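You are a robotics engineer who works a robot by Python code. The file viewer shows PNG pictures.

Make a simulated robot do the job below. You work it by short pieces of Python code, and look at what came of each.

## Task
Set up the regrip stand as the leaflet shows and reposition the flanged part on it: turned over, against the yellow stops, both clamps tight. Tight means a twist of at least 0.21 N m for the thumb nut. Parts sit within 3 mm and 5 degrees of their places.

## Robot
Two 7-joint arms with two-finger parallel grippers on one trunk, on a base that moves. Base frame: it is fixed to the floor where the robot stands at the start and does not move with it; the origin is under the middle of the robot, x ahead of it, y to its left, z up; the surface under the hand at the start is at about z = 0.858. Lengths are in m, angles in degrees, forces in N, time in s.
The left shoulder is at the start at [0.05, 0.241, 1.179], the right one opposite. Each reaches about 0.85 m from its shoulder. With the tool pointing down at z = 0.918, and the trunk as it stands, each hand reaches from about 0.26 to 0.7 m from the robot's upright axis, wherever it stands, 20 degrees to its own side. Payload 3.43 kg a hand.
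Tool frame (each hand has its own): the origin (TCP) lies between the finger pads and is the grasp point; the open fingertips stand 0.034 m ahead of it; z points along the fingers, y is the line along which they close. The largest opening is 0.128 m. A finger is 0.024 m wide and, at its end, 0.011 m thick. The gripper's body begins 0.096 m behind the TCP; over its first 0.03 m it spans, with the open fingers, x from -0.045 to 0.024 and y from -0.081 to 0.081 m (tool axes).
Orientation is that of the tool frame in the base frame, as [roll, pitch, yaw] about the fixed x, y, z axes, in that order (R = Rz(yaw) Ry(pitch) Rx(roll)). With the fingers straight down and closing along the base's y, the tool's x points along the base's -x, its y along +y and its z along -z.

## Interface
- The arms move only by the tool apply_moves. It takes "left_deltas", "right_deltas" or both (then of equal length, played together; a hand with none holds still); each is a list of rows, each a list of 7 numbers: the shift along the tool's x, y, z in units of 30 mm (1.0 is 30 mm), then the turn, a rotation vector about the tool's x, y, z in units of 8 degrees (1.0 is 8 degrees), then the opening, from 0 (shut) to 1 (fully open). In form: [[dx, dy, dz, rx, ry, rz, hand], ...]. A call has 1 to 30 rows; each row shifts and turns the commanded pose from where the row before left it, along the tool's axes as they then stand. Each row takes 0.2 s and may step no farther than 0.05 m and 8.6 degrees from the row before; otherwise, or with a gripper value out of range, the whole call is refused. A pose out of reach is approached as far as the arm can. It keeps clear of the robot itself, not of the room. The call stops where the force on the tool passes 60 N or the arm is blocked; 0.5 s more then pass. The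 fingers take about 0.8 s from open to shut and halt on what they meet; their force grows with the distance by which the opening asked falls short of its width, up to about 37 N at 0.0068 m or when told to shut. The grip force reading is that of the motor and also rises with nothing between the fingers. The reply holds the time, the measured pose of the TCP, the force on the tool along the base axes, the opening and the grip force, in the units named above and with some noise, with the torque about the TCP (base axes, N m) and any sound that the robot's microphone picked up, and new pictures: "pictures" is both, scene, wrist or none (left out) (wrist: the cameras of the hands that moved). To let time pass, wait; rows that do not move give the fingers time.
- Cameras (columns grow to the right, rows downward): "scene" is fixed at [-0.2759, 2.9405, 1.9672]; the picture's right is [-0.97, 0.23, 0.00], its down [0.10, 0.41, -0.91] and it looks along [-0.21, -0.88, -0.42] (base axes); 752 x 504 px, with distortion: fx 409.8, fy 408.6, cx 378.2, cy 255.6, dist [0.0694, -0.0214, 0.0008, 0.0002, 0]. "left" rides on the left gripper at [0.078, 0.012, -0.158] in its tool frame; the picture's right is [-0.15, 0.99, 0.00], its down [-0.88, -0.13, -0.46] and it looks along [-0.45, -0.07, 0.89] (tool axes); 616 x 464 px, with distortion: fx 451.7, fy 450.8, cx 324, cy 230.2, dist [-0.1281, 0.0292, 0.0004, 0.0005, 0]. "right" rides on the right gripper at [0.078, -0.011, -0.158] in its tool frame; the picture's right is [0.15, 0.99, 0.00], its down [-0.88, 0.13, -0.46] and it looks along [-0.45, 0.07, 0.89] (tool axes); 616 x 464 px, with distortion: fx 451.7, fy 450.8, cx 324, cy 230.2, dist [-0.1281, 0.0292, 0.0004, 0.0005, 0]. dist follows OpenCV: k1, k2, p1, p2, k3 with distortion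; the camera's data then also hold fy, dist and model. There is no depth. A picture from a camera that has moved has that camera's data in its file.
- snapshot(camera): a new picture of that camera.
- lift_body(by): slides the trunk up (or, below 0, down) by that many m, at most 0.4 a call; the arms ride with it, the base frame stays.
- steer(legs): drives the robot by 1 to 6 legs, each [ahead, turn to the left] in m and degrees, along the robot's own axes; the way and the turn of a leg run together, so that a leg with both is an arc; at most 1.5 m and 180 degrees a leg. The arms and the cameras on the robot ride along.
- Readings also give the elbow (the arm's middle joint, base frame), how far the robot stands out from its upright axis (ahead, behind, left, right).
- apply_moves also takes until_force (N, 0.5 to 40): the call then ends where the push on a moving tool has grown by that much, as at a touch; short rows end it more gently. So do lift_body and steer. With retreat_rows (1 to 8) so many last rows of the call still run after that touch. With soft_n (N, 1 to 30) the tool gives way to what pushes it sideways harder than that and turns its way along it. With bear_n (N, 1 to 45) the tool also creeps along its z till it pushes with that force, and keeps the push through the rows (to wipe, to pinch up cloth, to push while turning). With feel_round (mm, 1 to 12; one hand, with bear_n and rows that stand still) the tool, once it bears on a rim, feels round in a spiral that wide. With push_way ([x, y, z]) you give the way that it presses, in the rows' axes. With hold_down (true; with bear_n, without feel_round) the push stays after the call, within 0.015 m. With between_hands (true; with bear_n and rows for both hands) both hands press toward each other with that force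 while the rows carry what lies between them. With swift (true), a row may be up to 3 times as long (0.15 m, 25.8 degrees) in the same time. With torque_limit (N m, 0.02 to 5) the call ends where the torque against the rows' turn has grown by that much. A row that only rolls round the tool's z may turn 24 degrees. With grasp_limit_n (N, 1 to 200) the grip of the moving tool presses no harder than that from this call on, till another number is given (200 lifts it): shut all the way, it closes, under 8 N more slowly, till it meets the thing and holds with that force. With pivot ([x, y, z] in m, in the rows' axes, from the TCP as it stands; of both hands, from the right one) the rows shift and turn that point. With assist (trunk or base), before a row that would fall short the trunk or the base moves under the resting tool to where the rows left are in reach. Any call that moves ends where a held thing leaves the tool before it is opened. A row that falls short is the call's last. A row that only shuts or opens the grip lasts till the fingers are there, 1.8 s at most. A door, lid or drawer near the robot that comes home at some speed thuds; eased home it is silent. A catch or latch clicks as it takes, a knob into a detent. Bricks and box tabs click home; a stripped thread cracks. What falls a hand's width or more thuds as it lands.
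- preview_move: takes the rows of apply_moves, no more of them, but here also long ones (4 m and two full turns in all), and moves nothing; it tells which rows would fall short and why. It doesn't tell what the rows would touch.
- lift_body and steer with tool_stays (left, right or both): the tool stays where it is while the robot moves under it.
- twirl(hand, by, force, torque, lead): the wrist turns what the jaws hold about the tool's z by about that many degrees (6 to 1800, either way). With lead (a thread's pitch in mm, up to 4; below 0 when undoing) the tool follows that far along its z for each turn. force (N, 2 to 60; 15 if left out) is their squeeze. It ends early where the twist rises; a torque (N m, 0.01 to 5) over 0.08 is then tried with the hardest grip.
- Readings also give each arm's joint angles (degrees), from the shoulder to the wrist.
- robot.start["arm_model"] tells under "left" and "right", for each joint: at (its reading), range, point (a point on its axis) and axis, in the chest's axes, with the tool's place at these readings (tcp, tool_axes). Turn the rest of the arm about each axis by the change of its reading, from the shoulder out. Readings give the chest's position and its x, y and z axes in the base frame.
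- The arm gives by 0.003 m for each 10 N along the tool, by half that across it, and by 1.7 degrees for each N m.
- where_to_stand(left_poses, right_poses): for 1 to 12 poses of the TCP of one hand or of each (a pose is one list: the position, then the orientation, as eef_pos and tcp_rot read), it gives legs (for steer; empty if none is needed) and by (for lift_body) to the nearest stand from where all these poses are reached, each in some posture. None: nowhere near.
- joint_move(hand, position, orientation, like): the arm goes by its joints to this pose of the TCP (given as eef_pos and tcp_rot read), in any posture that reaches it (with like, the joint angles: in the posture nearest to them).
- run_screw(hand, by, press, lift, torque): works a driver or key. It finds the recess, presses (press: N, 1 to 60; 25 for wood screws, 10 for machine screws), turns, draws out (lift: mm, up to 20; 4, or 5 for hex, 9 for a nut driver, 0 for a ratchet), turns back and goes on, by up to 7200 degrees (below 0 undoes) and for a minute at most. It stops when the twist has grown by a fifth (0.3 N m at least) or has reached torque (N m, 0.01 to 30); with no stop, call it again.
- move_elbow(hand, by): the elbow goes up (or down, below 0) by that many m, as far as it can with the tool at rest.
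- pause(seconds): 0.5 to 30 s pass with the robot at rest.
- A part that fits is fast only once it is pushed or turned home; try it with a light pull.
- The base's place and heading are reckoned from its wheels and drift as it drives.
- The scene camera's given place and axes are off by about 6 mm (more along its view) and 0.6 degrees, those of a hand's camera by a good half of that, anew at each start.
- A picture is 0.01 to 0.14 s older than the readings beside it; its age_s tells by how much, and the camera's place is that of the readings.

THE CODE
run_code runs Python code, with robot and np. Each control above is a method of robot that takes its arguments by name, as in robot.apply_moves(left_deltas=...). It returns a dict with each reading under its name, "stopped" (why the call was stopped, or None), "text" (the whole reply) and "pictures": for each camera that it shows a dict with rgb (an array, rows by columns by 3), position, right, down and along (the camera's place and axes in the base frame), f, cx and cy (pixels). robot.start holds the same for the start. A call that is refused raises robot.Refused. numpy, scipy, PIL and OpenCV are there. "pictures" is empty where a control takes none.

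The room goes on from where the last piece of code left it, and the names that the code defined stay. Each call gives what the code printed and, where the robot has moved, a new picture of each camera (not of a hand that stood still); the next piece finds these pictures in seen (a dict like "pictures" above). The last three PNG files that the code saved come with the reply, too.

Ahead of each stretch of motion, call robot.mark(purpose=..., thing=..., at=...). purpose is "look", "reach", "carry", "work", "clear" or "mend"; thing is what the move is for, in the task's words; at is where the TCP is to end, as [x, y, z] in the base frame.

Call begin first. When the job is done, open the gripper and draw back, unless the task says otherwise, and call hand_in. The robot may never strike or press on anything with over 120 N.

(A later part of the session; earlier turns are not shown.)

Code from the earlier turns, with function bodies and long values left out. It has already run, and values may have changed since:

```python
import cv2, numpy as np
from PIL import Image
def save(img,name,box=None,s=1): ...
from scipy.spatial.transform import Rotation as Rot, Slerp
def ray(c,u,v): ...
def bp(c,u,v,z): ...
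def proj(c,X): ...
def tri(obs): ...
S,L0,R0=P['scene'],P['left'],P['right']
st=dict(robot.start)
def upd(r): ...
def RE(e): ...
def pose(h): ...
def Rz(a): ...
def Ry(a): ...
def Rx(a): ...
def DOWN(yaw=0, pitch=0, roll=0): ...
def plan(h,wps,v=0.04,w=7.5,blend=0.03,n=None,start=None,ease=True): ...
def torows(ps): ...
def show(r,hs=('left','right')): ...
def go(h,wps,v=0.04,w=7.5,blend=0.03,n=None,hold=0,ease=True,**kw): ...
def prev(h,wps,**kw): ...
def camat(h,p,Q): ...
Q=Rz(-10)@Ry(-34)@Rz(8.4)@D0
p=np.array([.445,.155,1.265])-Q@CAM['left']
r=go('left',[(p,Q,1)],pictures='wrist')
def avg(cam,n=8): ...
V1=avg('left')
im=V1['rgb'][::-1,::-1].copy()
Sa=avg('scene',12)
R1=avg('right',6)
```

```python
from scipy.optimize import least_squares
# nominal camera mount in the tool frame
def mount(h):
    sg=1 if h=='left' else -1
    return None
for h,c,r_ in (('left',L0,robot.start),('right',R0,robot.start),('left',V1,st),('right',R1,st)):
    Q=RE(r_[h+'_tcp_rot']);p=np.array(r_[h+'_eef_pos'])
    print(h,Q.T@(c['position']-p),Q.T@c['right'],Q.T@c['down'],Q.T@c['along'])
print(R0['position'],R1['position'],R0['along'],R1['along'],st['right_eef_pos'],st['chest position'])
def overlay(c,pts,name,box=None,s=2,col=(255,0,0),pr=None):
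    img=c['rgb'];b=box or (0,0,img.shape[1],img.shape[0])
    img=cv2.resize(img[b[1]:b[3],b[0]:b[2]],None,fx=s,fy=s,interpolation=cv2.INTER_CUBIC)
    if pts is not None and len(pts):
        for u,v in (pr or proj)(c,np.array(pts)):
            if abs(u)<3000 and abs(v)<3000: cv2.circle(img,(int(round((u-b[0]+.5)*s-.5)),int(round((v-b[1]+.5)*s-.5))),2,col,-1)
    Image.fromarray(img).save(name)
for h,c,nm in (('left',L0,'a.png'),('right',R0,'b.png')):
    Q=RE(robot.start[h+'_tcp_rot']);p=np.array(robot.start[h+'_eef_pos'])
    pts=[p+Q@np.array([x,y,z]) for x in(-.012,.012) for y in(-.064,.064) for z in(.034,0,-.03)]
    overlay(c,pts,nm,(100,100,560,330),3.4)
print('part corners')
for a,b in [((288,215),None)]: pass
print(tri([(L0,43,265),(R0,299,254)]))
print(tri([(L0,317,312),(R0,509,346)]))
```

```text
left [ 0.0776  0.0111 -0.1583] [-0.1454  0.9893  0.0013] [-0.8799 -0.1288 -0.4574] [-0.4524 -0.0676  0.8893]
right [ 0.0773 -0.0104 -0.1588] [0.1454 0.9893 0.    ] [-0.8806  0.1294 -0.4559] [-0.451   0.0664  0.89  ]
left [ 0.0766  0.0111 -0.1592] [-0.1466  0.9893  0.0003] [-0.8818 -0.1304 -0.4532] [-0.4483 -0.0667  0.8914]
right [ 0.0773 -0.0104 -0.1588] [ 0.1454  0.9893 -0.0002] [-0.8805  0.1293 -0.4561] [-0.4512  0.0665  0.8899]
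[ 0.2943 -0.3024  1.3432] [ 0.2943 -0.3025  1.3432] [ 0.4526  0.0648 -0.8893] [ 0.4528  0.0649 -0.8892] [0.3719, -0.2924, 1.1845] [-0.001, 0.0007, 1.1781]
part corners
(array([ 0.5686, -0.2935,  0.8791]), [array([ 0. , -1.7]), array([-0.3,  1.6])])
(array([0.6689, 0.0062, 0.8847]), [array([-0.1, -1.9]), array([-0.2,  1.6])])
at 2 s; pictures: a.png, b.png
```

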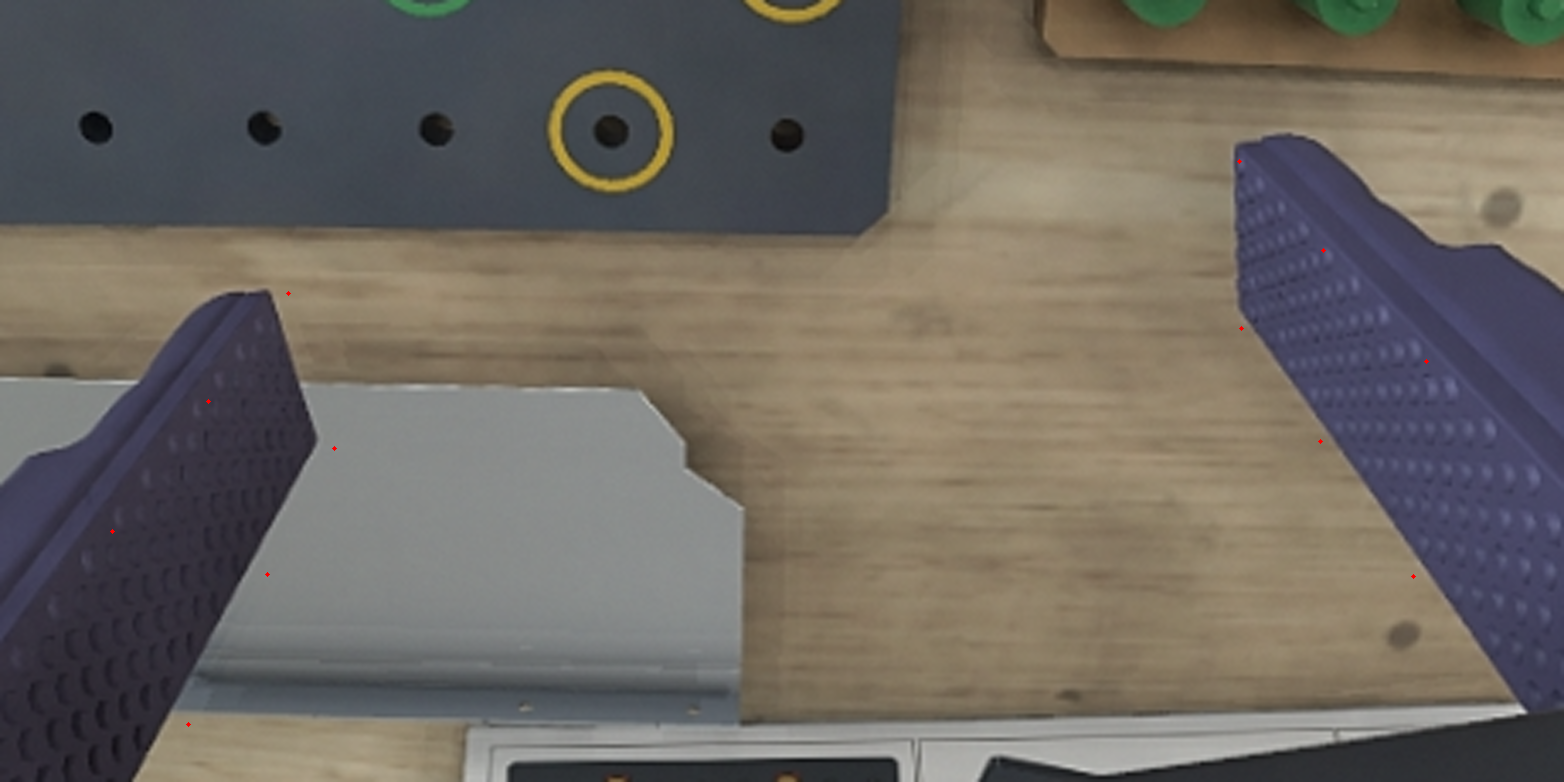

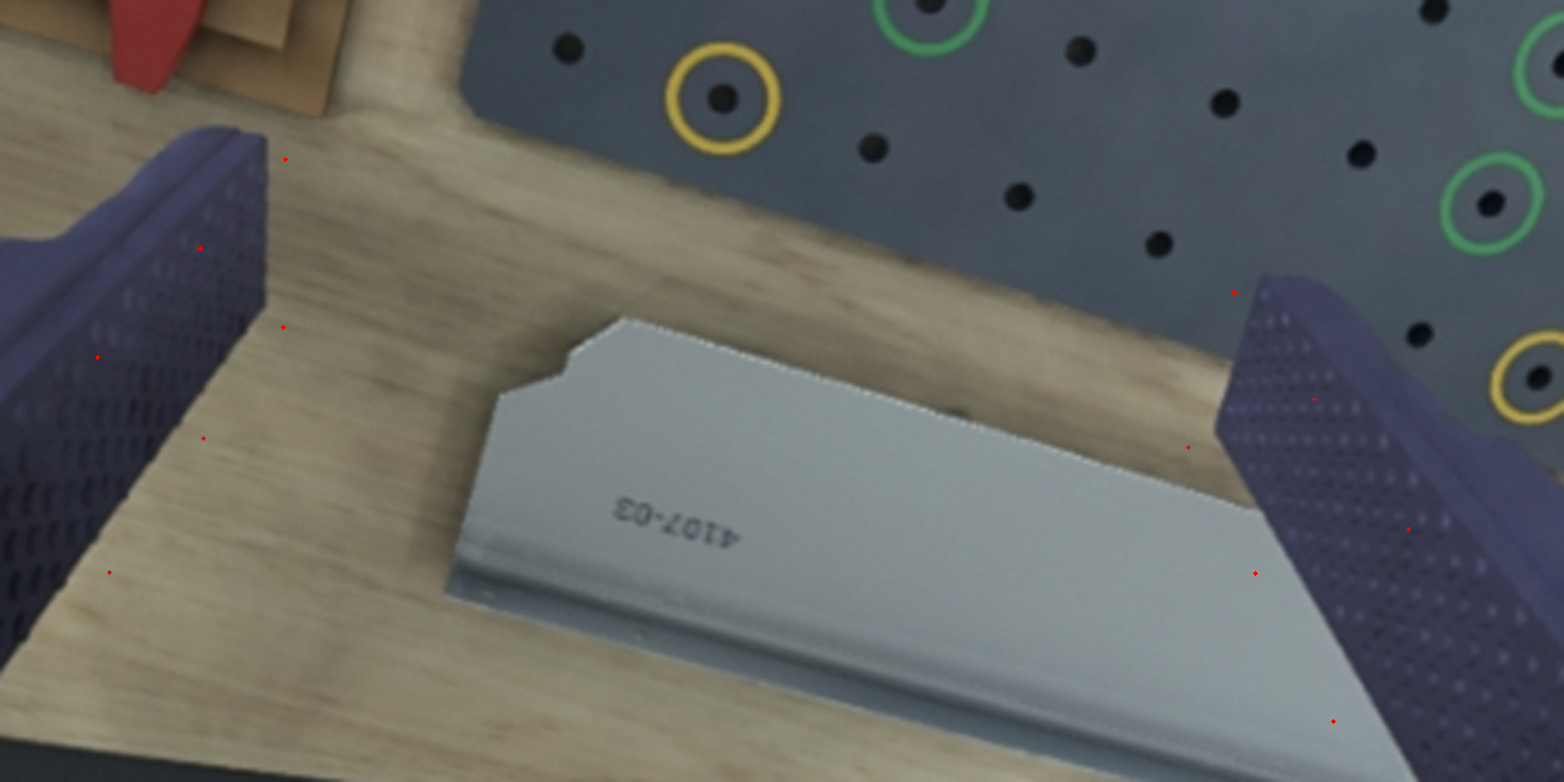

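```python
PL=dict(x=np.array([.3807-.025*.985,-.140+.025*.172,.868,-9.9]))
cal={'left':np.zeros(6),'right':np.zeros(6)}
def cc(c,h,d=None):
    d=cal[h] if d is None else d
    M=np.stack([c['right'],c['down'],c['along']],1);U,_,Vt=np.linalg.svd(M);M=U@Vt
    M2=M@Rot.from_rotvec(d[3:]).as_matrix();o=dict(c)
    o['position']=c['position']+M@d[:3];o['right'],o['down'],o['along']=M2.T
    return o
def hole(r,c_,x=None,dz=0):
    x=PL['x'] if x is None else x
    return np.array([x[0],x[1],x[2]+dz])+Rz(x[3])@np.array([(r-1.5)*.05,(4-c_)*.05,0])
PL['x'][:2]+=np.array([.4143,-.0415])-hole(2,2)[:2]
def blob(c,u,v,rad):
    g=c['rgb'].astype(float).mean(2);R=int(rad*1.9+2)
    for it in range(3):
        iu,iv=int(round(u)),int(round(v))
        if iu-R<0 or iv-R<0 or iu+R>=g.shape[1] or iv+R>=g.shape[0]: return None
        w=g[iv-R:iv+R+1,iu-R:iu+R+1];yy,xx=np.mgrid[-R:R+1,-R:R+1];rr=np.hypot(xx+iu-u,yy+iv-v)
        ring=w[(rr>rad*1.45)&(rr<=R)];bg=np.median(ring);lo=np.percentile(w[rr<rad*1.3],15)
        if bg-lo<18: return None
        m=np.clip((bg-w)/(bg-lo)*2.2-.4,0,1)*(rr<(R if it==0 else rad*1.45))
        u,v=iu+(m*xx).sum()/m.sum(),iv+(m*yy).sum()/m.sum()
    if ring.std()>7: return None
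    return u,v,np.sqrt(m.sum()/np.pi)
FULL={(0,2),(0,6)}
def findholes(c,h):
    k=cc(c,h);out=[]
    for r in range(4):
        for j in range(9):
            if (r,j) in FULL: continue
            X=hole(r,j);dd=(X-k['position'])@k['along']
            if dd<.05 or np.linalg.norm(X-k['position'])>dd*1.45: continue
            u,v=proj(k,X)[0];rad=.0042*451/np.linalg.norm(X-k['position'])
            b=blob(c,u,v,rad)
            if b and .75<b[2]/rad<1.4: out.append((r,j,b[0],b[1],b[2]/rad*.0042))
    return out
views=[]
for h,c in(('left',L0),('right',R1)):
    f=findholes(c,h);views.append((h,c,f));print(h,len(f),np.mean([a[4] for a in f]))
    print([(a[0],a[1],*np.round(proj(c,hole(a[0],a[1]))[0]-a[2:4],1)) for a in f])
```

```text
left 20 0.005253602345930248
[(1, 0, np.float64(0.3), np.float64(-0.4)), (1, 1, np.float64(0.4), np.float64(-0.8)), (1, 2, np.float64(0.6), np.float64(-1.0)), (1, 3, np.float64(0.8), np.float64(-1.4)), (1, 4, np.float64(0.9), np.float64(-1.5)), (1, 5, np.float64(0.9), np.float64(-1.9)), (2, 0, np.float64(0.1), np.float64(-0.5)), (2, 1, np.float64(0.2), np.float64(-0.8)), (2, 2, np.float64(0.3), np.float64(-1.0)), (2, 3, np.float64(0.4), np.float64(-1.4)), (2, 4, np.float64(0.5), np.float64(-1.6)), (2, 5, np.float64(0.6), np.float64(-1.9)), (2, 6, np.float64(0.5), np.float64(-2.2)), (3, 0, np.float64(-0.1), np.float64(-0.6)), (3, 1, np.float64(-0.0), np.float64(-0.8)), (3, 2, np.float64(0.2), np.float64(-1.2)), (3, 3, np.float64(0.2), np.float64(-1.6)), (3, 4, np.float64(0.2), np.float64(-1.7)), (3, 5, np.float64(0.2), np.float64(-1.8)), (3, 6, np.float64(0.4), np.float64(-2.1))]
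right 28 0.005072770796893866
[(0, 3, np.float64(-1.0), np.float64(2.8)), (0, 4, np.float64(-0.9), np.float64(3.2)), (0, 5, np.float64(-0.9), np.float64(3.7)), (1, 1, np.float64(-0.2), np.float64(1.9)), (1, 2, np.float64(-0.5), np.float64(2.3)), (1, 3, np.float64(-0.5), np.float64(2.5)), (1, 4, np.float64(-0.4), np.float64(2.9)), (1, 5, np.float64(-0.5), np.float64(3.4)), (1, 6, np.float64(-0.3), np.float64(3.9)), (1, 7, np.float64(0.1), np.float64(4.8)), (1, 8, np.float64(0.5), np.float64(5.1)), (2, 0, np.float64(0.3), np.float64(1.6)), (2, 1, np.float64(0.1), np.float64(1.8)), (2, 2, np.float64(-0.0), np.float64(2.0)), (2, 3, np.float64(-0.1), np.float64(2.3)), (2, 4, np.float64(-0.1), np.float64(2.6)), (2, 5, np.float64(-0.2), np.float64(2.9)), (2, 6, np.float64(0.2), np.float64(3.4)), (2, 7, np.float64(0.6), np.float64(4.0)), (2, 8, np.float64(1.1), np.float64(4.4)), (3, 0, np.float64(0.6), np.float64(1.5)), (3, 1, np.float64(0.4), np.float64(1.7)), (3, 2, np.float64(0.3), np.float64(1.8)), (3, 4, np.float64(0.3), np.float64(2.2)), (3, 5, np.float64(0.4), np.float64(2.6)), (3, 6, np.float64(0.7), np.float64(2.9)), (3, 7, np.float64(1.1), np.float64(3.3)), (3, 8, np.float64(1.6), np.float64(3.7))]
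at 2 s; pictures: none, as the robot has not moved
```

```python
def toolframe_cam(h,c,r_):
    Q=RE(r_[h+'_tcp_rot']);p=np.array(r_[h+'_eef_pos']);o=dict(c)
    o['position']=Q.T@(c['position']-p)
    for k in('right','down','along'):o[k]=Q.T@c[k]
    return o
TC={'left':toolframe_cam('left',L0,robot.start),'right':toolframe_cam('right',R0,robot.start)}
tips=[('left',1,-1,.128,179.1,185.3),('left',-1,-1,.128,192.9,228.5),('left',1,1,.128,463.2,142.4),('left',-1,1,.128,464.4,190.9),
('right',1,-1,.128,177.9,139.6),('right',-1,-1,.128,177.6,189.4),('right',1,1,.128,470.8,180.5),('right',-1,1,.128,457.3,226.1)]
FG=np.zeros(3)
def solve(verbose=True):
    global FG
    nv=len(views)
    def res(x):
        d={'left':x[4:10],'right':x[10:16]};g=x[16:19];e=x[19:].reshape(nv,6);o=[]
        for (h,c,f),ei in zip(views,e):
            k=cc(c,h,d[h]+ei)
            o+=list(((proj(k,np.array([hole(a[0],a[1],x[:4]) for a in f]))-np.array([a[2:4] for a in f]))/.3).ravel())
            o+=list(ei/np.r_[[.0003]*3,[.0007]*3])
        for h,sx,sy,w,u,v in tips:
            o+=list((proj(cc(TC[h],h,d[h]),np.array([sx*(.012+g[0]),sy*(w/2+g[1]),.034+g[2]]))[0]-[u,v])/1.0)
        for h in d:o+=list(d[h]/np.r_[.003,.003,.005,[.005]*3])
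        o+=list(g/[.001,.002,.001])
        return np.array(o)
    s=least_squares(res,np.r_[PL['x'],cal['left'],cal['right'],FG,np.zeros(6*nv)],x_scale=np.r_[[.001]*3,.1,[.001]*(15+6*nv)])
    PL['x']=s.x[:4];cal['left']=s.x[4:10];cal['right']=s.x[10:16];FG=s.x[16:19]
    sd=np.sqrt(np.diag(np.linalg.inv(s.jac.T@s.jac)))
    if verbose: print('rms',np.sqrt(np.mean(s.fun**2)).round(2),'plate',PL['x'],sd[:4],'\ncalL',cal['left'],sd[4:10],'\ncalR',cal['right'],sd[10:16],'\nFG',FG,'\nper view',np.abs(s.x[19:].reshape(nv,6)).max(0))
solve()
Lc=cc(L0,'left')
for z in(.90,.91):
    print(z,[bp(Lc,396+u/6-.4,v/6-.4,z) for u,v in[(287,568),(623,587),(946,604),(1254,625)]])
print('base',[bp(Lc,396+u/6-.4,v/6-.4,.875) for u,v in[(240,532),(557,548),(862,570),(1155,590)]])
for rc in[(1,2),(2,2),(1,6),(2,6),(3,1),(3,7),(2,0),(0,2),(0,6)]:print(rc,hole(*rc))
yaw=PL['x'][3]
for tgt in [(.45,.15,.95),(.47,.30,.93),(.33,-.23,.93),(.38,-.24,.93),(.42,-.3,.95),(.6,.42,.9),(.87,.33,.9)]:
    print(tgt,end=' ');prev('left',[((.45,.15,1.03),DOWN(yaw),.3),(np.array(tgt)+[0,0,.07],None,None),(tgt,None,None)])
```

```text
rms 0.39 plate [  0.3737  -0.1342   0.8685 -10.1252] [0.0012 0.0004 0.0027 0.1102] 
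calL [ 0.0016  0.0015  0.0009  0.0007 -0.002   0.0085] [0.0005 0.0008 0.0028 0.0029 0.002  0.0018] 
calR [-0.003   0.0016  0.0057 -0.0029  0.0103  0.0018] [0.0005 0.0007 0.0028 0.0023 0.0018 0.0019] 
FG [-0.0004  0.0012 -0.0001] 
per view [0.0001 0.0001 0.0001 0.0002 0.0004 0.0002]
0.9 [array([0.4482, 0.1526, 0.9   ]), array([0.4573, 0.202 , 0.9   ]), array([0.4658, 0.2514, 0.9   ]), array([0.4747, 0.3006, 0.9   ])]
0.91 [array([0.446 , 0.1503, 0.91  ]), array([0.4549, 0.1984, 0.91  ]), array([0.4632, 0.2465, 0.91  ]), array([0.4718, 0.2945, 0.91  ])]
base [array([0.4471, 0.1515, 0.875 ]), array([0.4559, 0.2006, 0.875 ]), array([0.4653, 0.2494, 0.875 ]), array([0.4741, 0.2983, 0.875 ])]
(1, 2) [ 0.3667 -0.0313  0.8685]
(2, 2) [ 0.4159 -0.0401  0.8685]
(1, 6) [ 0.3315 -0.2282  0.8685]
(2, 6) [ 0.3807 -0.237   0.8685]
(3, 1) [0.4739 0.0003 0.8685]
(3, 7) [ 0.4212 -0.295   0.8685]
(2, 0) [0.4335 0.0583 0.8685]
(0, 2) [ 0.3175 -0.0225  0.8685]
(0, 6) [ 0.2823 -0.2194  0.8685]
(0.45, 0.15, 0.95) every row is in reach
(0.47, 0.3, 0.93) every row is in reach
(0.33, -0.23, 0.93) left hand would fall short: row 15, 16, 17 (row 15: the arm would meet the robot's body; short by 0.012 m and 0.0 degrees; no clear posture reaches the last pose from here; it does with the tool turned by [-15.0, 3.0, 0.0] degrees about the base axes; with assist the robot looks for a place from which the rows are in reach)
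(0.38, -0.24, 0.93) left hand would fall short: row 15, 16, 17 (row 15: the arm would meet the robot's body; short by 0.026 m and 0.0 degrees; no clear posture reaches the last pose from here; it does with the tool turned by [-30.0, 5.0, 0.0] degrees about the base axes; with assist the robot looks for a place from which the rows are in reach)
(0.42, -0.3, 0.95) left hand would fall short: row 14, 15, 16, 17, 18 (row 14: the arm would meet the robot's body; short by 0.014 m and 0.0 degrees; no clear posture reaches the last pose from here; with assist the robot looks for a place from which the rows are in reach)
(0.6, 0.42, 0.9) every row is in reach
(0.87, 0.33, 0.9) left hand would fall short: row 12, 13, 14, 15, 16, 17, 18 (row 12: the arm is stretched; short by 0.018 m and 0.0 degrees; no clear posture reaches the last pose from here; it does with the base 0.3 m ahead and 0.0 to the left; with assist the robot looks for a place from which the rows are in reach)
at 2 s; pictures: scene
```

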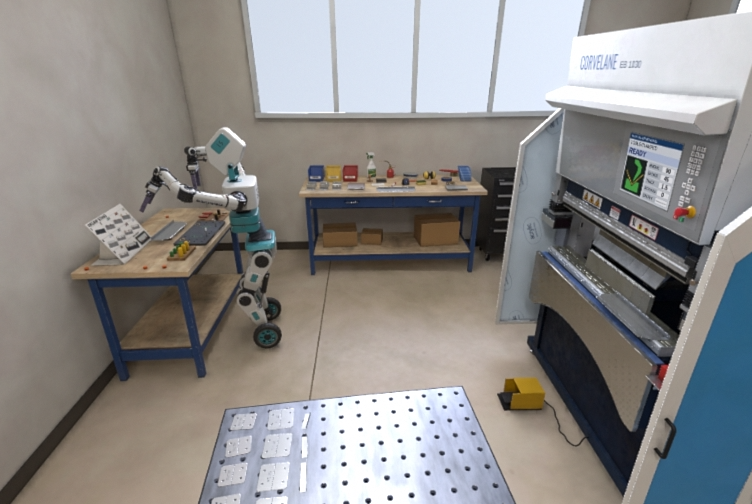

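```python
for tgt in [(.448,.152,.92),(.457,.202,.92),(.40,.21,.94),(.33,-.228,.93),(.2823,-.2194,.97),(.3175,-.0225,.97)]:
    print(tgt,end=' ');prev('right',[((.42,-.1,1.05),DOWN(yaw),.3),(np.array(tgt)+[0,0,.07],None,None),(tgt,None,None)])
sp=lambda u,v:(70+(u+.5)/9-.5,195+(v+.5)/9-.5)
known=[(sp(915,520),(.4747,.3006,.90)),(sp(1222,443),PL['x'][:3]+Rz(yaw)@[-.1,.228,0]),(sp(935,437),PL['x'][:3]+Rz(yaw)@[.1,.228,0]),(sp(1392,236),PL['x'][:3]+Rz(yaw)@[-.1,-.228,0]),(sp(1150,232),PL['x'][:3]+Rz(yaw)@[.1,-.228,0]),(sp(735,388),(.68,-.095,.866)),(sp(648,152),None)]
p,Q=pose('left');known[-1]=(known[-1][0],p+Q@[0,.07,.034])
def rs(d):
    k=cc(Sa,None,d);return np.r_[np.concatenate([(proj(k,np.array(X,float))[0]-uv)/.5 for uv,X in known]),d/np.r_[.006,.006,.012,.01,.01,.01]]
s=least_squares(rs,np.zeros(6),x_scale=.005);cal['scene']=s.x;print(s.x,s.fun.round(1))
Sc=cc(Sa,'scene')
caps=[bp(Sc,*sp(u,v),.864) for u,v in[(850,646),(677,654),(149,663),(875,196)]];print(caps)
print('table',[bp(Sc,*sp(u,v),.858) for u,v in[(10,710),(1065,700),(840,122),(1400,120)]])
print('leaf',[bp(Sc,*sp(u,v),.858) for u,v in[(490,620),(195,635),(260,580)]])
```

```text
(0.448, 0.152, 0.92) right hand would fall short: row 7, 8, 9, 10, 11, 12, 13, 14 (row 7: joint 1, 2 at its end (1 is at the shoulder); short by 0.037 m and 1.0 degrees; no clear posture reaches the last pose from here; it does with the base 0.1 m ahead and 0.0 to the left; it does with the tool turned by [12.0, 9.0, 0.0] degrees about the base axes; with assist the robot looks for a place from which the rows are in reach)
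(0.457, 0.202, 0.92) right hand would fall short: row 7, 8, 9, 10, 11, 12, 13, 14, 15 (row 7: joint 1, 2 at its end (1 is at the shoulder); short by 0.04 m and 1.0 degrees; no clear posture reaches the last pose from here; it does with the tool turned by [15.0, -3.0, 0.0] degrees about the base axes; with assist the robot looks for a place from which the rows are in reach)
(0.4, 0.21, 0.94) right hand would fall short: row 7, 8, 9, 10, 11, 12, 13, 14, 15 (row 7: joint 1, 2 at its end (1 is at the shoulder); short by 0.04 m and 1.0 degrees; no clear posture reaches the last pose from here; it does with the tool turned by [15.0, -3.0, 0.0] degrees about the base axes; with assist the robot looks for a place from which the rows are in reach)
(0.33, -0.228, 0.93) right hand would fall short: row 7 (row 7: joint 1, 2 at its end (1 is at the shoulder); short by 0.007 m and 0.0 degrees; another posture of the arm reaches the last pose; with assist the robot looks for a place from which the rows are in reach)
(0.2823, -0.2194, 0.97) every row is in reach
(0.3175, -0.0225, 0.97) right hand would fall short: row 7, 8, 9, 10, 12 (row 7: joint 1, 2 at its end (1 is at the shoulder); short by 0.022 m and 1.0 degrees; another posture of the arm reaches the last pose; with assist the robot looks for a place from which the rows are in reach)
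[-0.0057 -0.0021  0.0048  0.0034 -0.0081 -0.0018] [-0.1 -0.5 -2.4 -1.4  0.4  1.  -0.7  0.1  0.4  1.6  3.1 -1.2 -1.1  0.4 -1.  -0.3  0.4  0.3 -0.8 -0.2]
[array([0.4941, 0.4315, 0.864 ]), array([0.601 , 0.4188, 0.864 ]), array([0.9269, 0.3554, 0.864 ]), array([ 0.6907, -0.5649,  0.864 ])]
table [array([0.9903, 0.3985, 0.858 ]), array([0.3443, 0.5377, 0.858 ]), array([ 0.7769, -0.8239,  0.858 ]), array([ 0.266 , -0.7207,  0.858 ])]
leaf [array([0.7413, 0.3187, 0.858 ]), array([0.9214, 0.3003, 0.858 ]), array([0.913 , 0.2117, 0.858 ])]
at 2 s; pictures: scene
```

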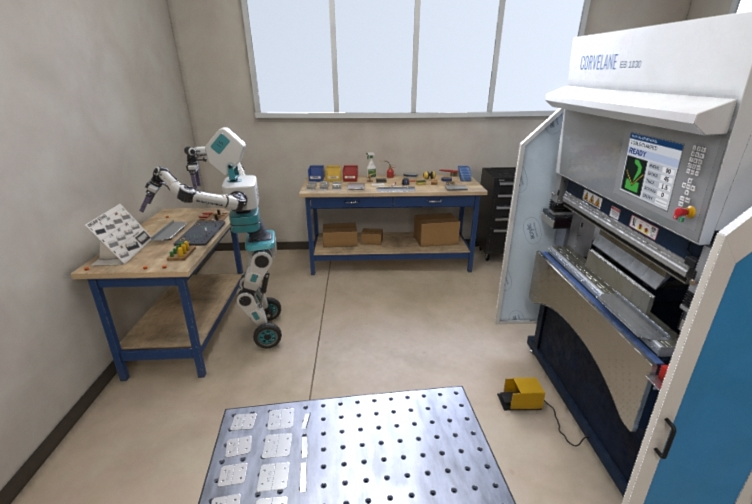

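```python
def pv(h,wps,**kw):
    ps=plan(h,wps,**kw);return robot.preview_move(**{h+'_deltas':torows(ps)})['text']
for H in(-10,-15,-20):
    M=Rz(-H)
    for nm,t in [('16',hole(1,6,dz=.05)),('26',hole(2,6,dz=.05)),('37',hole(3,7,dz=.06)),('y3',np.array([.42,.31,.94])),('cap2',np.array([.6,.42,.893]))]:
        t=M@t
        print(H,nm,t,pv('left',[(M@[.45,.15,1.03],DOWN(yaw-H),.3),(t+[0,0,.07],None,None),(t,None,None)])[:170])
print('wheels',bp(Sc,267,336,.11),bp(Sc,272,308,.11),bp(Sc,267,348,0))
save(Sa['rgb'],'a.png',(150,190,310,390),6)
```

```text
-10 16 [ 0.3661 -0.1672  0.9185] every row is in reach
-10 26 [ 0.4161 -0.1673  0.9185] left hand would fall short: row 18 (row 18: the arm would meet the robot's body; short by 0.01 m and 0.0 degrees; no clear posture reaches the last pose from here; it doe
-10 37 [ 0.466  -0.2174  0.9285] left hand would fall short: row 17, 18, 19 (row 17: the arm would meet the robot's body; short by 0.02 m and 0.0 degrees; no clear posture reaches the last pose from here
-10 y3 [0.3598 0.3782 0.94  ] every row is in reach
-10 cap2 [0.518  0.5178 0.893 ] every row is in reach
-15 16 [ 0.3793 -0.1346  0.9185] every row is in reach
-15 26 [ 0.4291 -0.1304  0.9185] every row is in reach
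-15 37 [ 0.4832 -0.1759  0.9285] left hand would fall short: row 19, 20 (row 19: the arm would meet the robot's body; short by 0.024 m and 0.0 degrees; no clear posture reaches the last pose from here; i
-15 y3 [0.3255 0.4081 0.94  ] every row is in reach
-15 cap2 [0.4709 0.561  0.893 ] every row is in reach
-20 16 [ 0.3896 -0.101   0.9185] every row is in reach
-20 26 [ 0.4388 -0.0925  0.9185] every row is in reach
-20 37 [ 0.4967 -0.1332  0.9285] left hand would fall short: row 21 (row 21: the arm would meet the robot's body; short by 0.01 m and 0.0 degrees; no clear posture reaches the last pose from here; it doe
-20 y3 [0.2886 0.435  0.94  ] every row is in reach
-20 cap2 [0.4202 0.5999 0.893 ] every row is in reach
wheels [-0.0196  0.2079  0.11  ] [-0.0522 -0.196   0.11  ] [-0.0082  0.2069  0.    ]
at 2 s; pictures: scene, a.png
```

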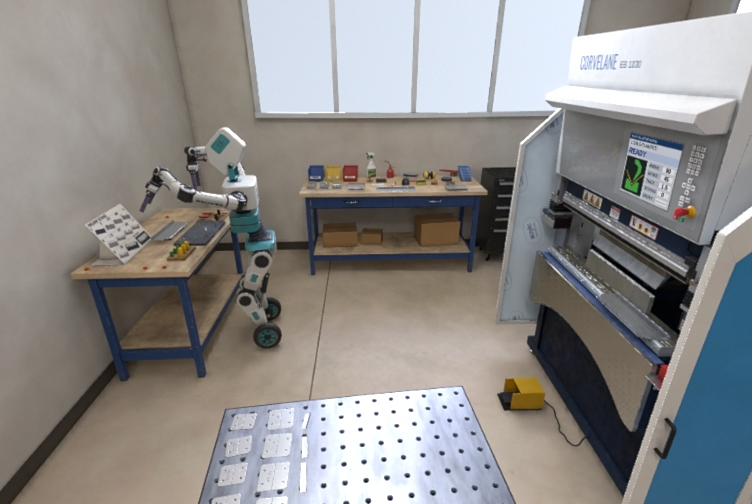

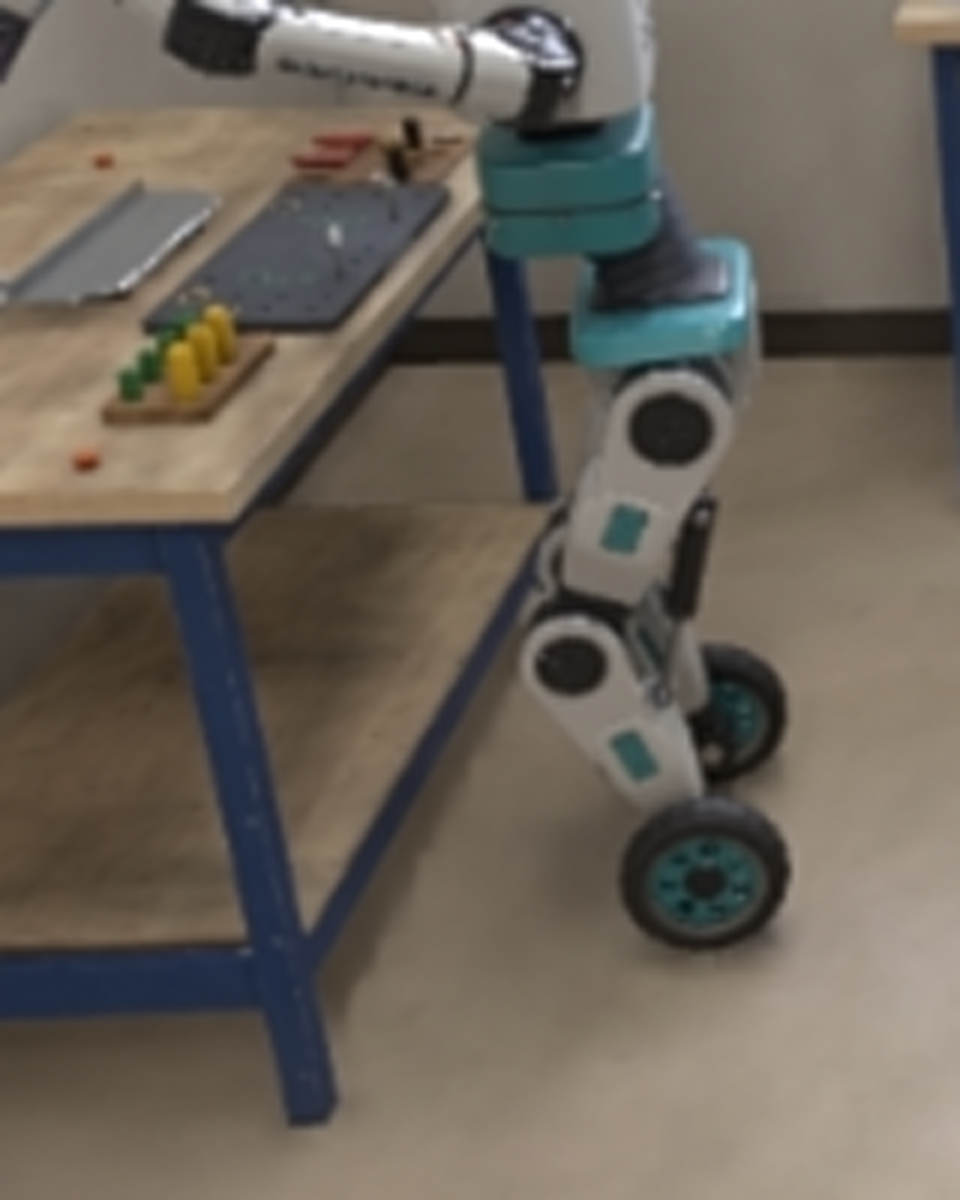

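```python
def ok(t): return 'ok' if t.startswith('every') else t[t.find('(row'):][:75]
for dz in(0,.06,.12):
  for H in(0,-10,-20,-25,-30):
    M=Rz(-H);o=[]
    for nm,t in [('16',hole(1,6,dz=.045)),('26',hole(2,6,dz=.045)),('37',hole(3,7,dz=.06)),('y3',np.array([.42,.31,.94])),('cap2',np.array([.6,.42,.893]))]:
        t=M@t+[0,0,dz]
        a=pv('left',[(M@[.45,.15,1.03+dz],DOWN(yaw-H),.3),(t+[0,0,.07],None,None),(t,None,None)])
        o.append(nm+':'+('ok' if a.startswith('every') else a[a.find('short by')+9:][:5]))
    print(dz,H,o)
```

```text
0 0 ['16:0.01 ', '26:0.022', '37:0.01 ', 'y3:ok', 'cap2:ok']
0 -10 ['16:ok', '26:0.01 ', '37:0.02 ', 'y3:ok', 'cap2:ok']
0 -20 ['16:ok', '26:ok', '37:0.01 ', 'y3:ok', 'cap2:ok']
0 -25 ['16:ok', '26:ok', '37:ok', 'y3:ok', 'cap2:ok']
0 -30 ['16:ok', '26:ok', '37:ok', 'y3:ok', 'cap2:ok']
0.06 0 ['16:0.01 ', '26:0.025', '37:0.013', 'y3:ok', 'cap2:ok']
0.06 -10 ['16:ok', '26:0.02 ', '37:0.027', 'y3:ok', 'cap2:ok']
0.06 -20 ['16:ok', '26:ok', '37:0.024', 'y3:ok', 'cap2:ok']
0.06 -25 ['16:ok', '26:ok', '37:ok', 'y3:ok', 'cap2:ok']
0.06 -30 ['16:ok', '26:ok', '37:ok', 'y3:ok', 'cap2:ok']
0.12 0 ['16:0.019', '26:0.036', '37:0.028', 'y3:ok', 'cap2:ok']
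0.12 -10 ['16:0.019', '26:0.006', '37:0.005', 'y3:ok', 'cap2:ok']
0.12 -20 ['16:ok', '26:ok', '37:0.015', 'y3:0.018', 'cap2:ok']
0.12 -25 ['16:ok', '26:ok', '37:ok', 'y3:0.033', 'cap2:ok']
0.12 -30 ['16:ok', '26:ok', '37:ok', 'y3:0.041', 'cap2:0.034']
at 2 s; pictures: scene
```

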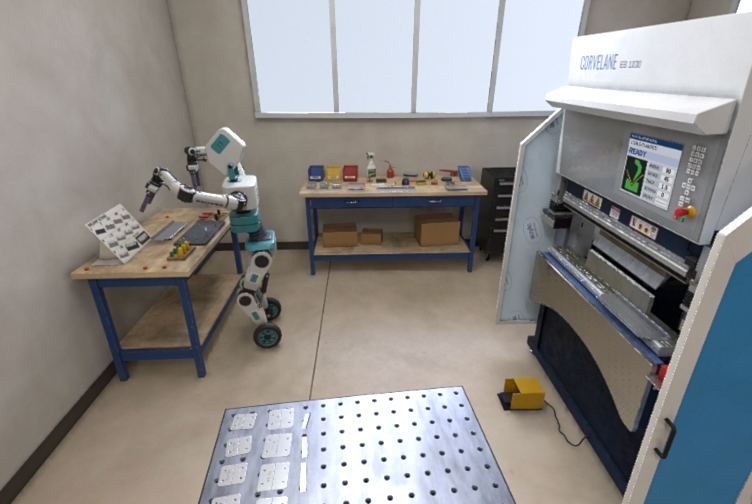

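```python
def toP(X,x=None):
    x=PL['x'] if x is None else x
    o=Rz(-x[3])@(np.array(X,float)-[x[0],x[1],0]);return o
def W(a,b=None,z=None,x=None):
    x=PL['x'] if x is None else x
    if b is not None:a=[a,b,z]
    return Rz(x[3])@np.array(a,float)+[x[0],x[1],0]
posts=[toP(bp(Lc,396+u/6-.4,v/6-.4,.90)) for u,v in[(287,568),(623,587),(946,604),(1254,625)]]
capsP=[toP(c) for c in caps];print(posts,capsP)
PL0=PL['x'].copy()
t=W(posts[0][0],posts[0][1],1.01)
robot.mark(purpose='reach',thing='green post',at=W(posts[0][0],posts[0][1],.915).tolist())
r=upd(robot.steer(legs=[[0,-27]]));show(r);print(r['robot x, y, heading'],r['chest position'])
r=go('left',[(t,DOWN(yaw),.036/.128)],pictures='none')
```

```text
[array([0.0229, 0.2954, 0.9   ]), array([0.0232, 0.3456, 0.9   ]), array([0.0229, 0.3957, 0.9   ]), array([0.0229, 0.4457, 0.9   ])] [array([0.019, 0.578, 0.864]), array([0.1265, 0.5843, 0.864 ]), array([0.4585, 0.5792, 0.864 ]), array([ 0.3878, -0.3683,  0.864 ])]
t 3.8 stopped: None
  left [0.5895, -0.1515, 1.1768] [-174.4, 33.4, 153.6] F [0.0, 1.6, 0.1] T [0.01, 0.01, -0.01] w 0.128 gf 0.1 q [113.4, 31.5, -87.6, 87.4, 84.9, -82.1, 55.7]
  right [0.2029, -0.4263, 1.1849] [-180.0, 0.1, 153.7] F [-0.4, -0.2, -0.2] T [-0.01, 0.0, -0.01] w 0.1281 gf 0.1 q [-16.2, 132.4, 40.3, 104.4, -46.4, 94.4, -142.6]
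[-0.0004, -0.0036, -26.7] [-0.0011, 0.0007, 1.1781]
t 6.4 stopped: None
  left [0.4465, 0.1521, 1.0095] [-179.8, -0.2, 170.0] F [0.0, 0.1, 0.1] T [-0.02, 0.01, -0.02] w 0.0361 gf 0.0 q [103.7, 80.0, -90.5, 127.5, 100.0, -98.8, 64.7]
  > left joints allow a turn about the tool's z of: [230.0, -100.0]
at 6 s; pictures: scene, right, left
```

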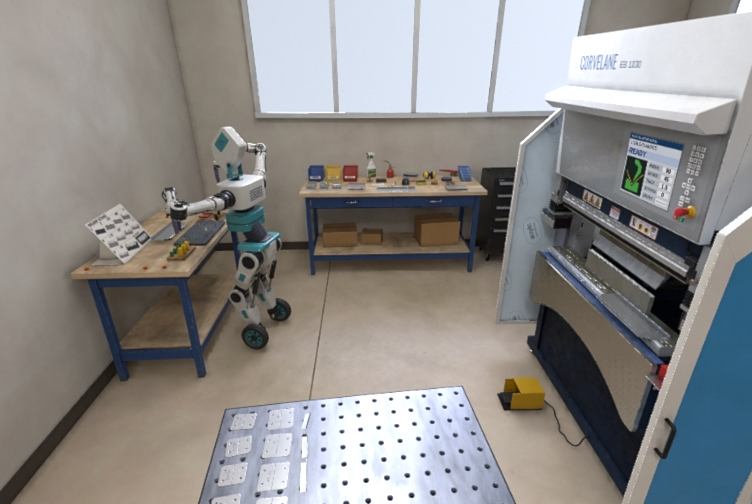

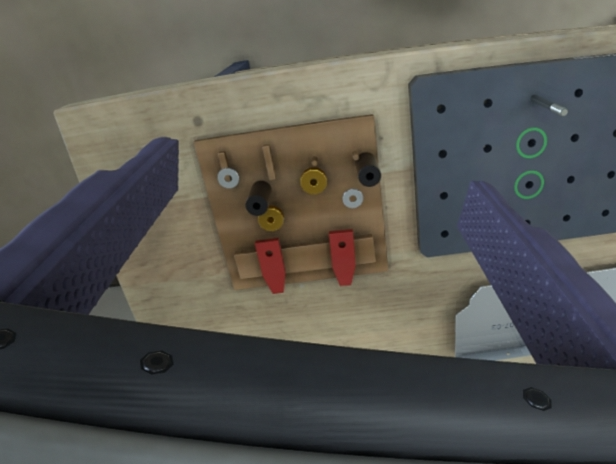

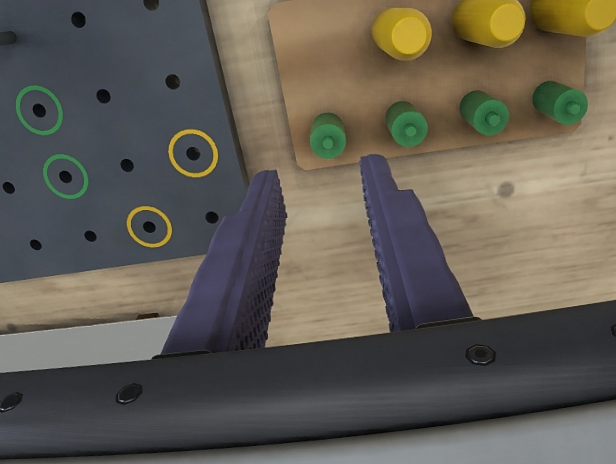

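```python
ST=[PL0.copy(),PL0.copy()];cur=1
views=[(h,c,f,0) for h,c,f in views]
def findholes(c,h,tol=None):
    k=cc(c,h);out=[]
    for r in range(4):
        for j in range(9):
            if (r,j) in FULL: continue
            X=hole(r,j);dd=(X-k['position'])@k['along']
            if dd<.05 or np.linalg.norm(X-k['position'])>dd*1.45: continue
            u,v=proj(k,X)[0];rad=.0052*451/np.linalg.norm(X-k['position'])
            b=blob(c,u,v,rad)
            if b and .85<b[2]/rad<1.2 and (tol is None or np.hypot(b[0]-u,b[1]-v)<tol): out.append((r,j,b[0],b[1],b[2]/rad*.0052))
    return out
def solve(verbose=True):
    global FG,VE
    nv=len(views);ns=len(ST);o0=3*ns+1
    def pl(x,s):return np.r_[x[3*s],x[3*s+1],x[3*ns],x[3*s+2]]
    HP=[np.array([[(a[0]-1.5)*.05,(4-a[1])*.05,0] for a in v[2]]) for v in views]
    UV=[np.array([a[2:4] for a in v[2]]) for v in views]
    def res(x):
        d={'left':x[o0:o0+6],'right':x[o0+6:o0+12]};g=x[o0+12:o0+15];e=x[o0+15:].reshape(nv,6);o=[]
        for (h,c,f,s),ei,hp,uv in zip(views,e,HP,UV):
            k=cc(c,h,d[h]+ei);q=pl(x,s)
            o+=list(((proj(k,hp@Rz(q[3]).T+q[:3])-uv)/.35).ravel())
            o+=list(ei/np.r_[[.0004]*3,[.001]*3])
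        for h,sx,sy,w,u,v in tips:
            o+=list((proj(cc(TC[h],h,d[h]),np.array([sx*(.012+g[0]),sy*(w/2+g[1]),.034+g[2]]))[0]-[u,v])/1.0)
        for h in d:o+=list(d[h]/np.r_[.003,.003,.005,[.005]*3])
        o+=list(g/[.001,.002,.001])
        return np.array(o)
    x0=np.r_[np.concatenate([s[[0,1,3]] for s in ST]),PL['x'][2],cal['left'],cal['right'],FG,np.zeros(6*nv)]
    s=least_squares(res,x0,x_scale=np.r_[[.001,.001,.1]*ns,[.001]*(16+6*nv)],loss='soft_l1',f_scale=2)
    for i in range(ns):ST[i]=pl(s.x,i)
    PL['x']=ST[cur].copy();cal['left']=s.x[o0:o0+6];cal['right']=s.x[o0+6:o0+12];FG=s.x[o0+12:o0+15];VE=s.x[o0+15:].reshape(nv,6)
    sd=np.sqrt(np.diag(np.linalg.inv(s.jac.T@s.jac)))
    if verbose: print('rms',np.sqrt(np.mean(s.fun**2)).round(2),'plate',PL['x'],sd[3*cur:3*cur+3],sd[3*ns],'\ncalL',cal['left'],sd[o0:o0+6],'\ncalR',cal['right'],sd[o0+6:o0+12],'\nFG',FG,'last view',VE[-1])
L2=avg('left',4);R2=avg('right',4)
for h,c in(('left',L2),('right',R2)):
    f=findholes(c,h);views.append((h,c,f,1));print(h,len(f),[(a[0],a[1],*np.round(proj(cc(c,h),hole(a[0],a[1]))[0]-a[2:4],1).tolist()) for a in f])
solve()
save(L2['rgb'],'a.png',(240,90,440,250),7)
save(R2['rgb'],'b.png',(185,105,405,305),6)
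save(L2['rgb'],'c.png',(360,0,616,160),6)
```

```text
left 11 [(0, 1, -1.1, 2.8), (1, 0, -1.8, 3.0), (1, 1, -1.5, 2.6), (1, 2, -1.4, 2.1), (2, 0, -2.0, 2.6), (2, 1, -1.9, 2.3), (2, 2, -1.7, 1.9), (3, 0, -2.4, 2.4), (3, 1, -2.2, 2.1), (3, 2, -2.0, 1.9), (3, 3, -1.9, 1.6)]
right 13 [(0, 5, -3.0, -0.3), (0, 7, -3.1, -1.1), (0, 8, -3.0, -1.4), (1, 5, -3.2, -0.3), (1, 6, -3.2, -0.6), (1, 7, -3.3, -1.0), (1, 8, -3.2, -1.2), (2, 5, -3.5, -0.3), (2, 6, -3.4, -0.6), (2, 8, -3.4, -1.2), (3, 4, -3.7, -0.1), (3, 5, -3.6, -0.3), (3, 8, -3.5, -1.0)]
rms 0.35 plate [ 0.3741 -0.1319  0.8687 -9.7486] [0.0012 0.0006 0.0973] 0.0029745394518054854 
calL [ 0.0016  0.0012  0.0006 -0.0009 -0.0014  0.0078] [0.0005 0.0007 0.0031 0.0023 0.002  0.0016] 
calR [-0.0027  0.0015  0.0055 -0.0031  0.0085  0.0013] [0.0005 0.0007 0.0031 0.0022 0.0018 0.0016] 
FG [-0.0004  0.0013 -0.0001] last view [-0.0002 -0.0001  0.0001  0.0003 -0.0009 -0.    ]
at 6 s; pictures: a.png, b.png, c.png
```

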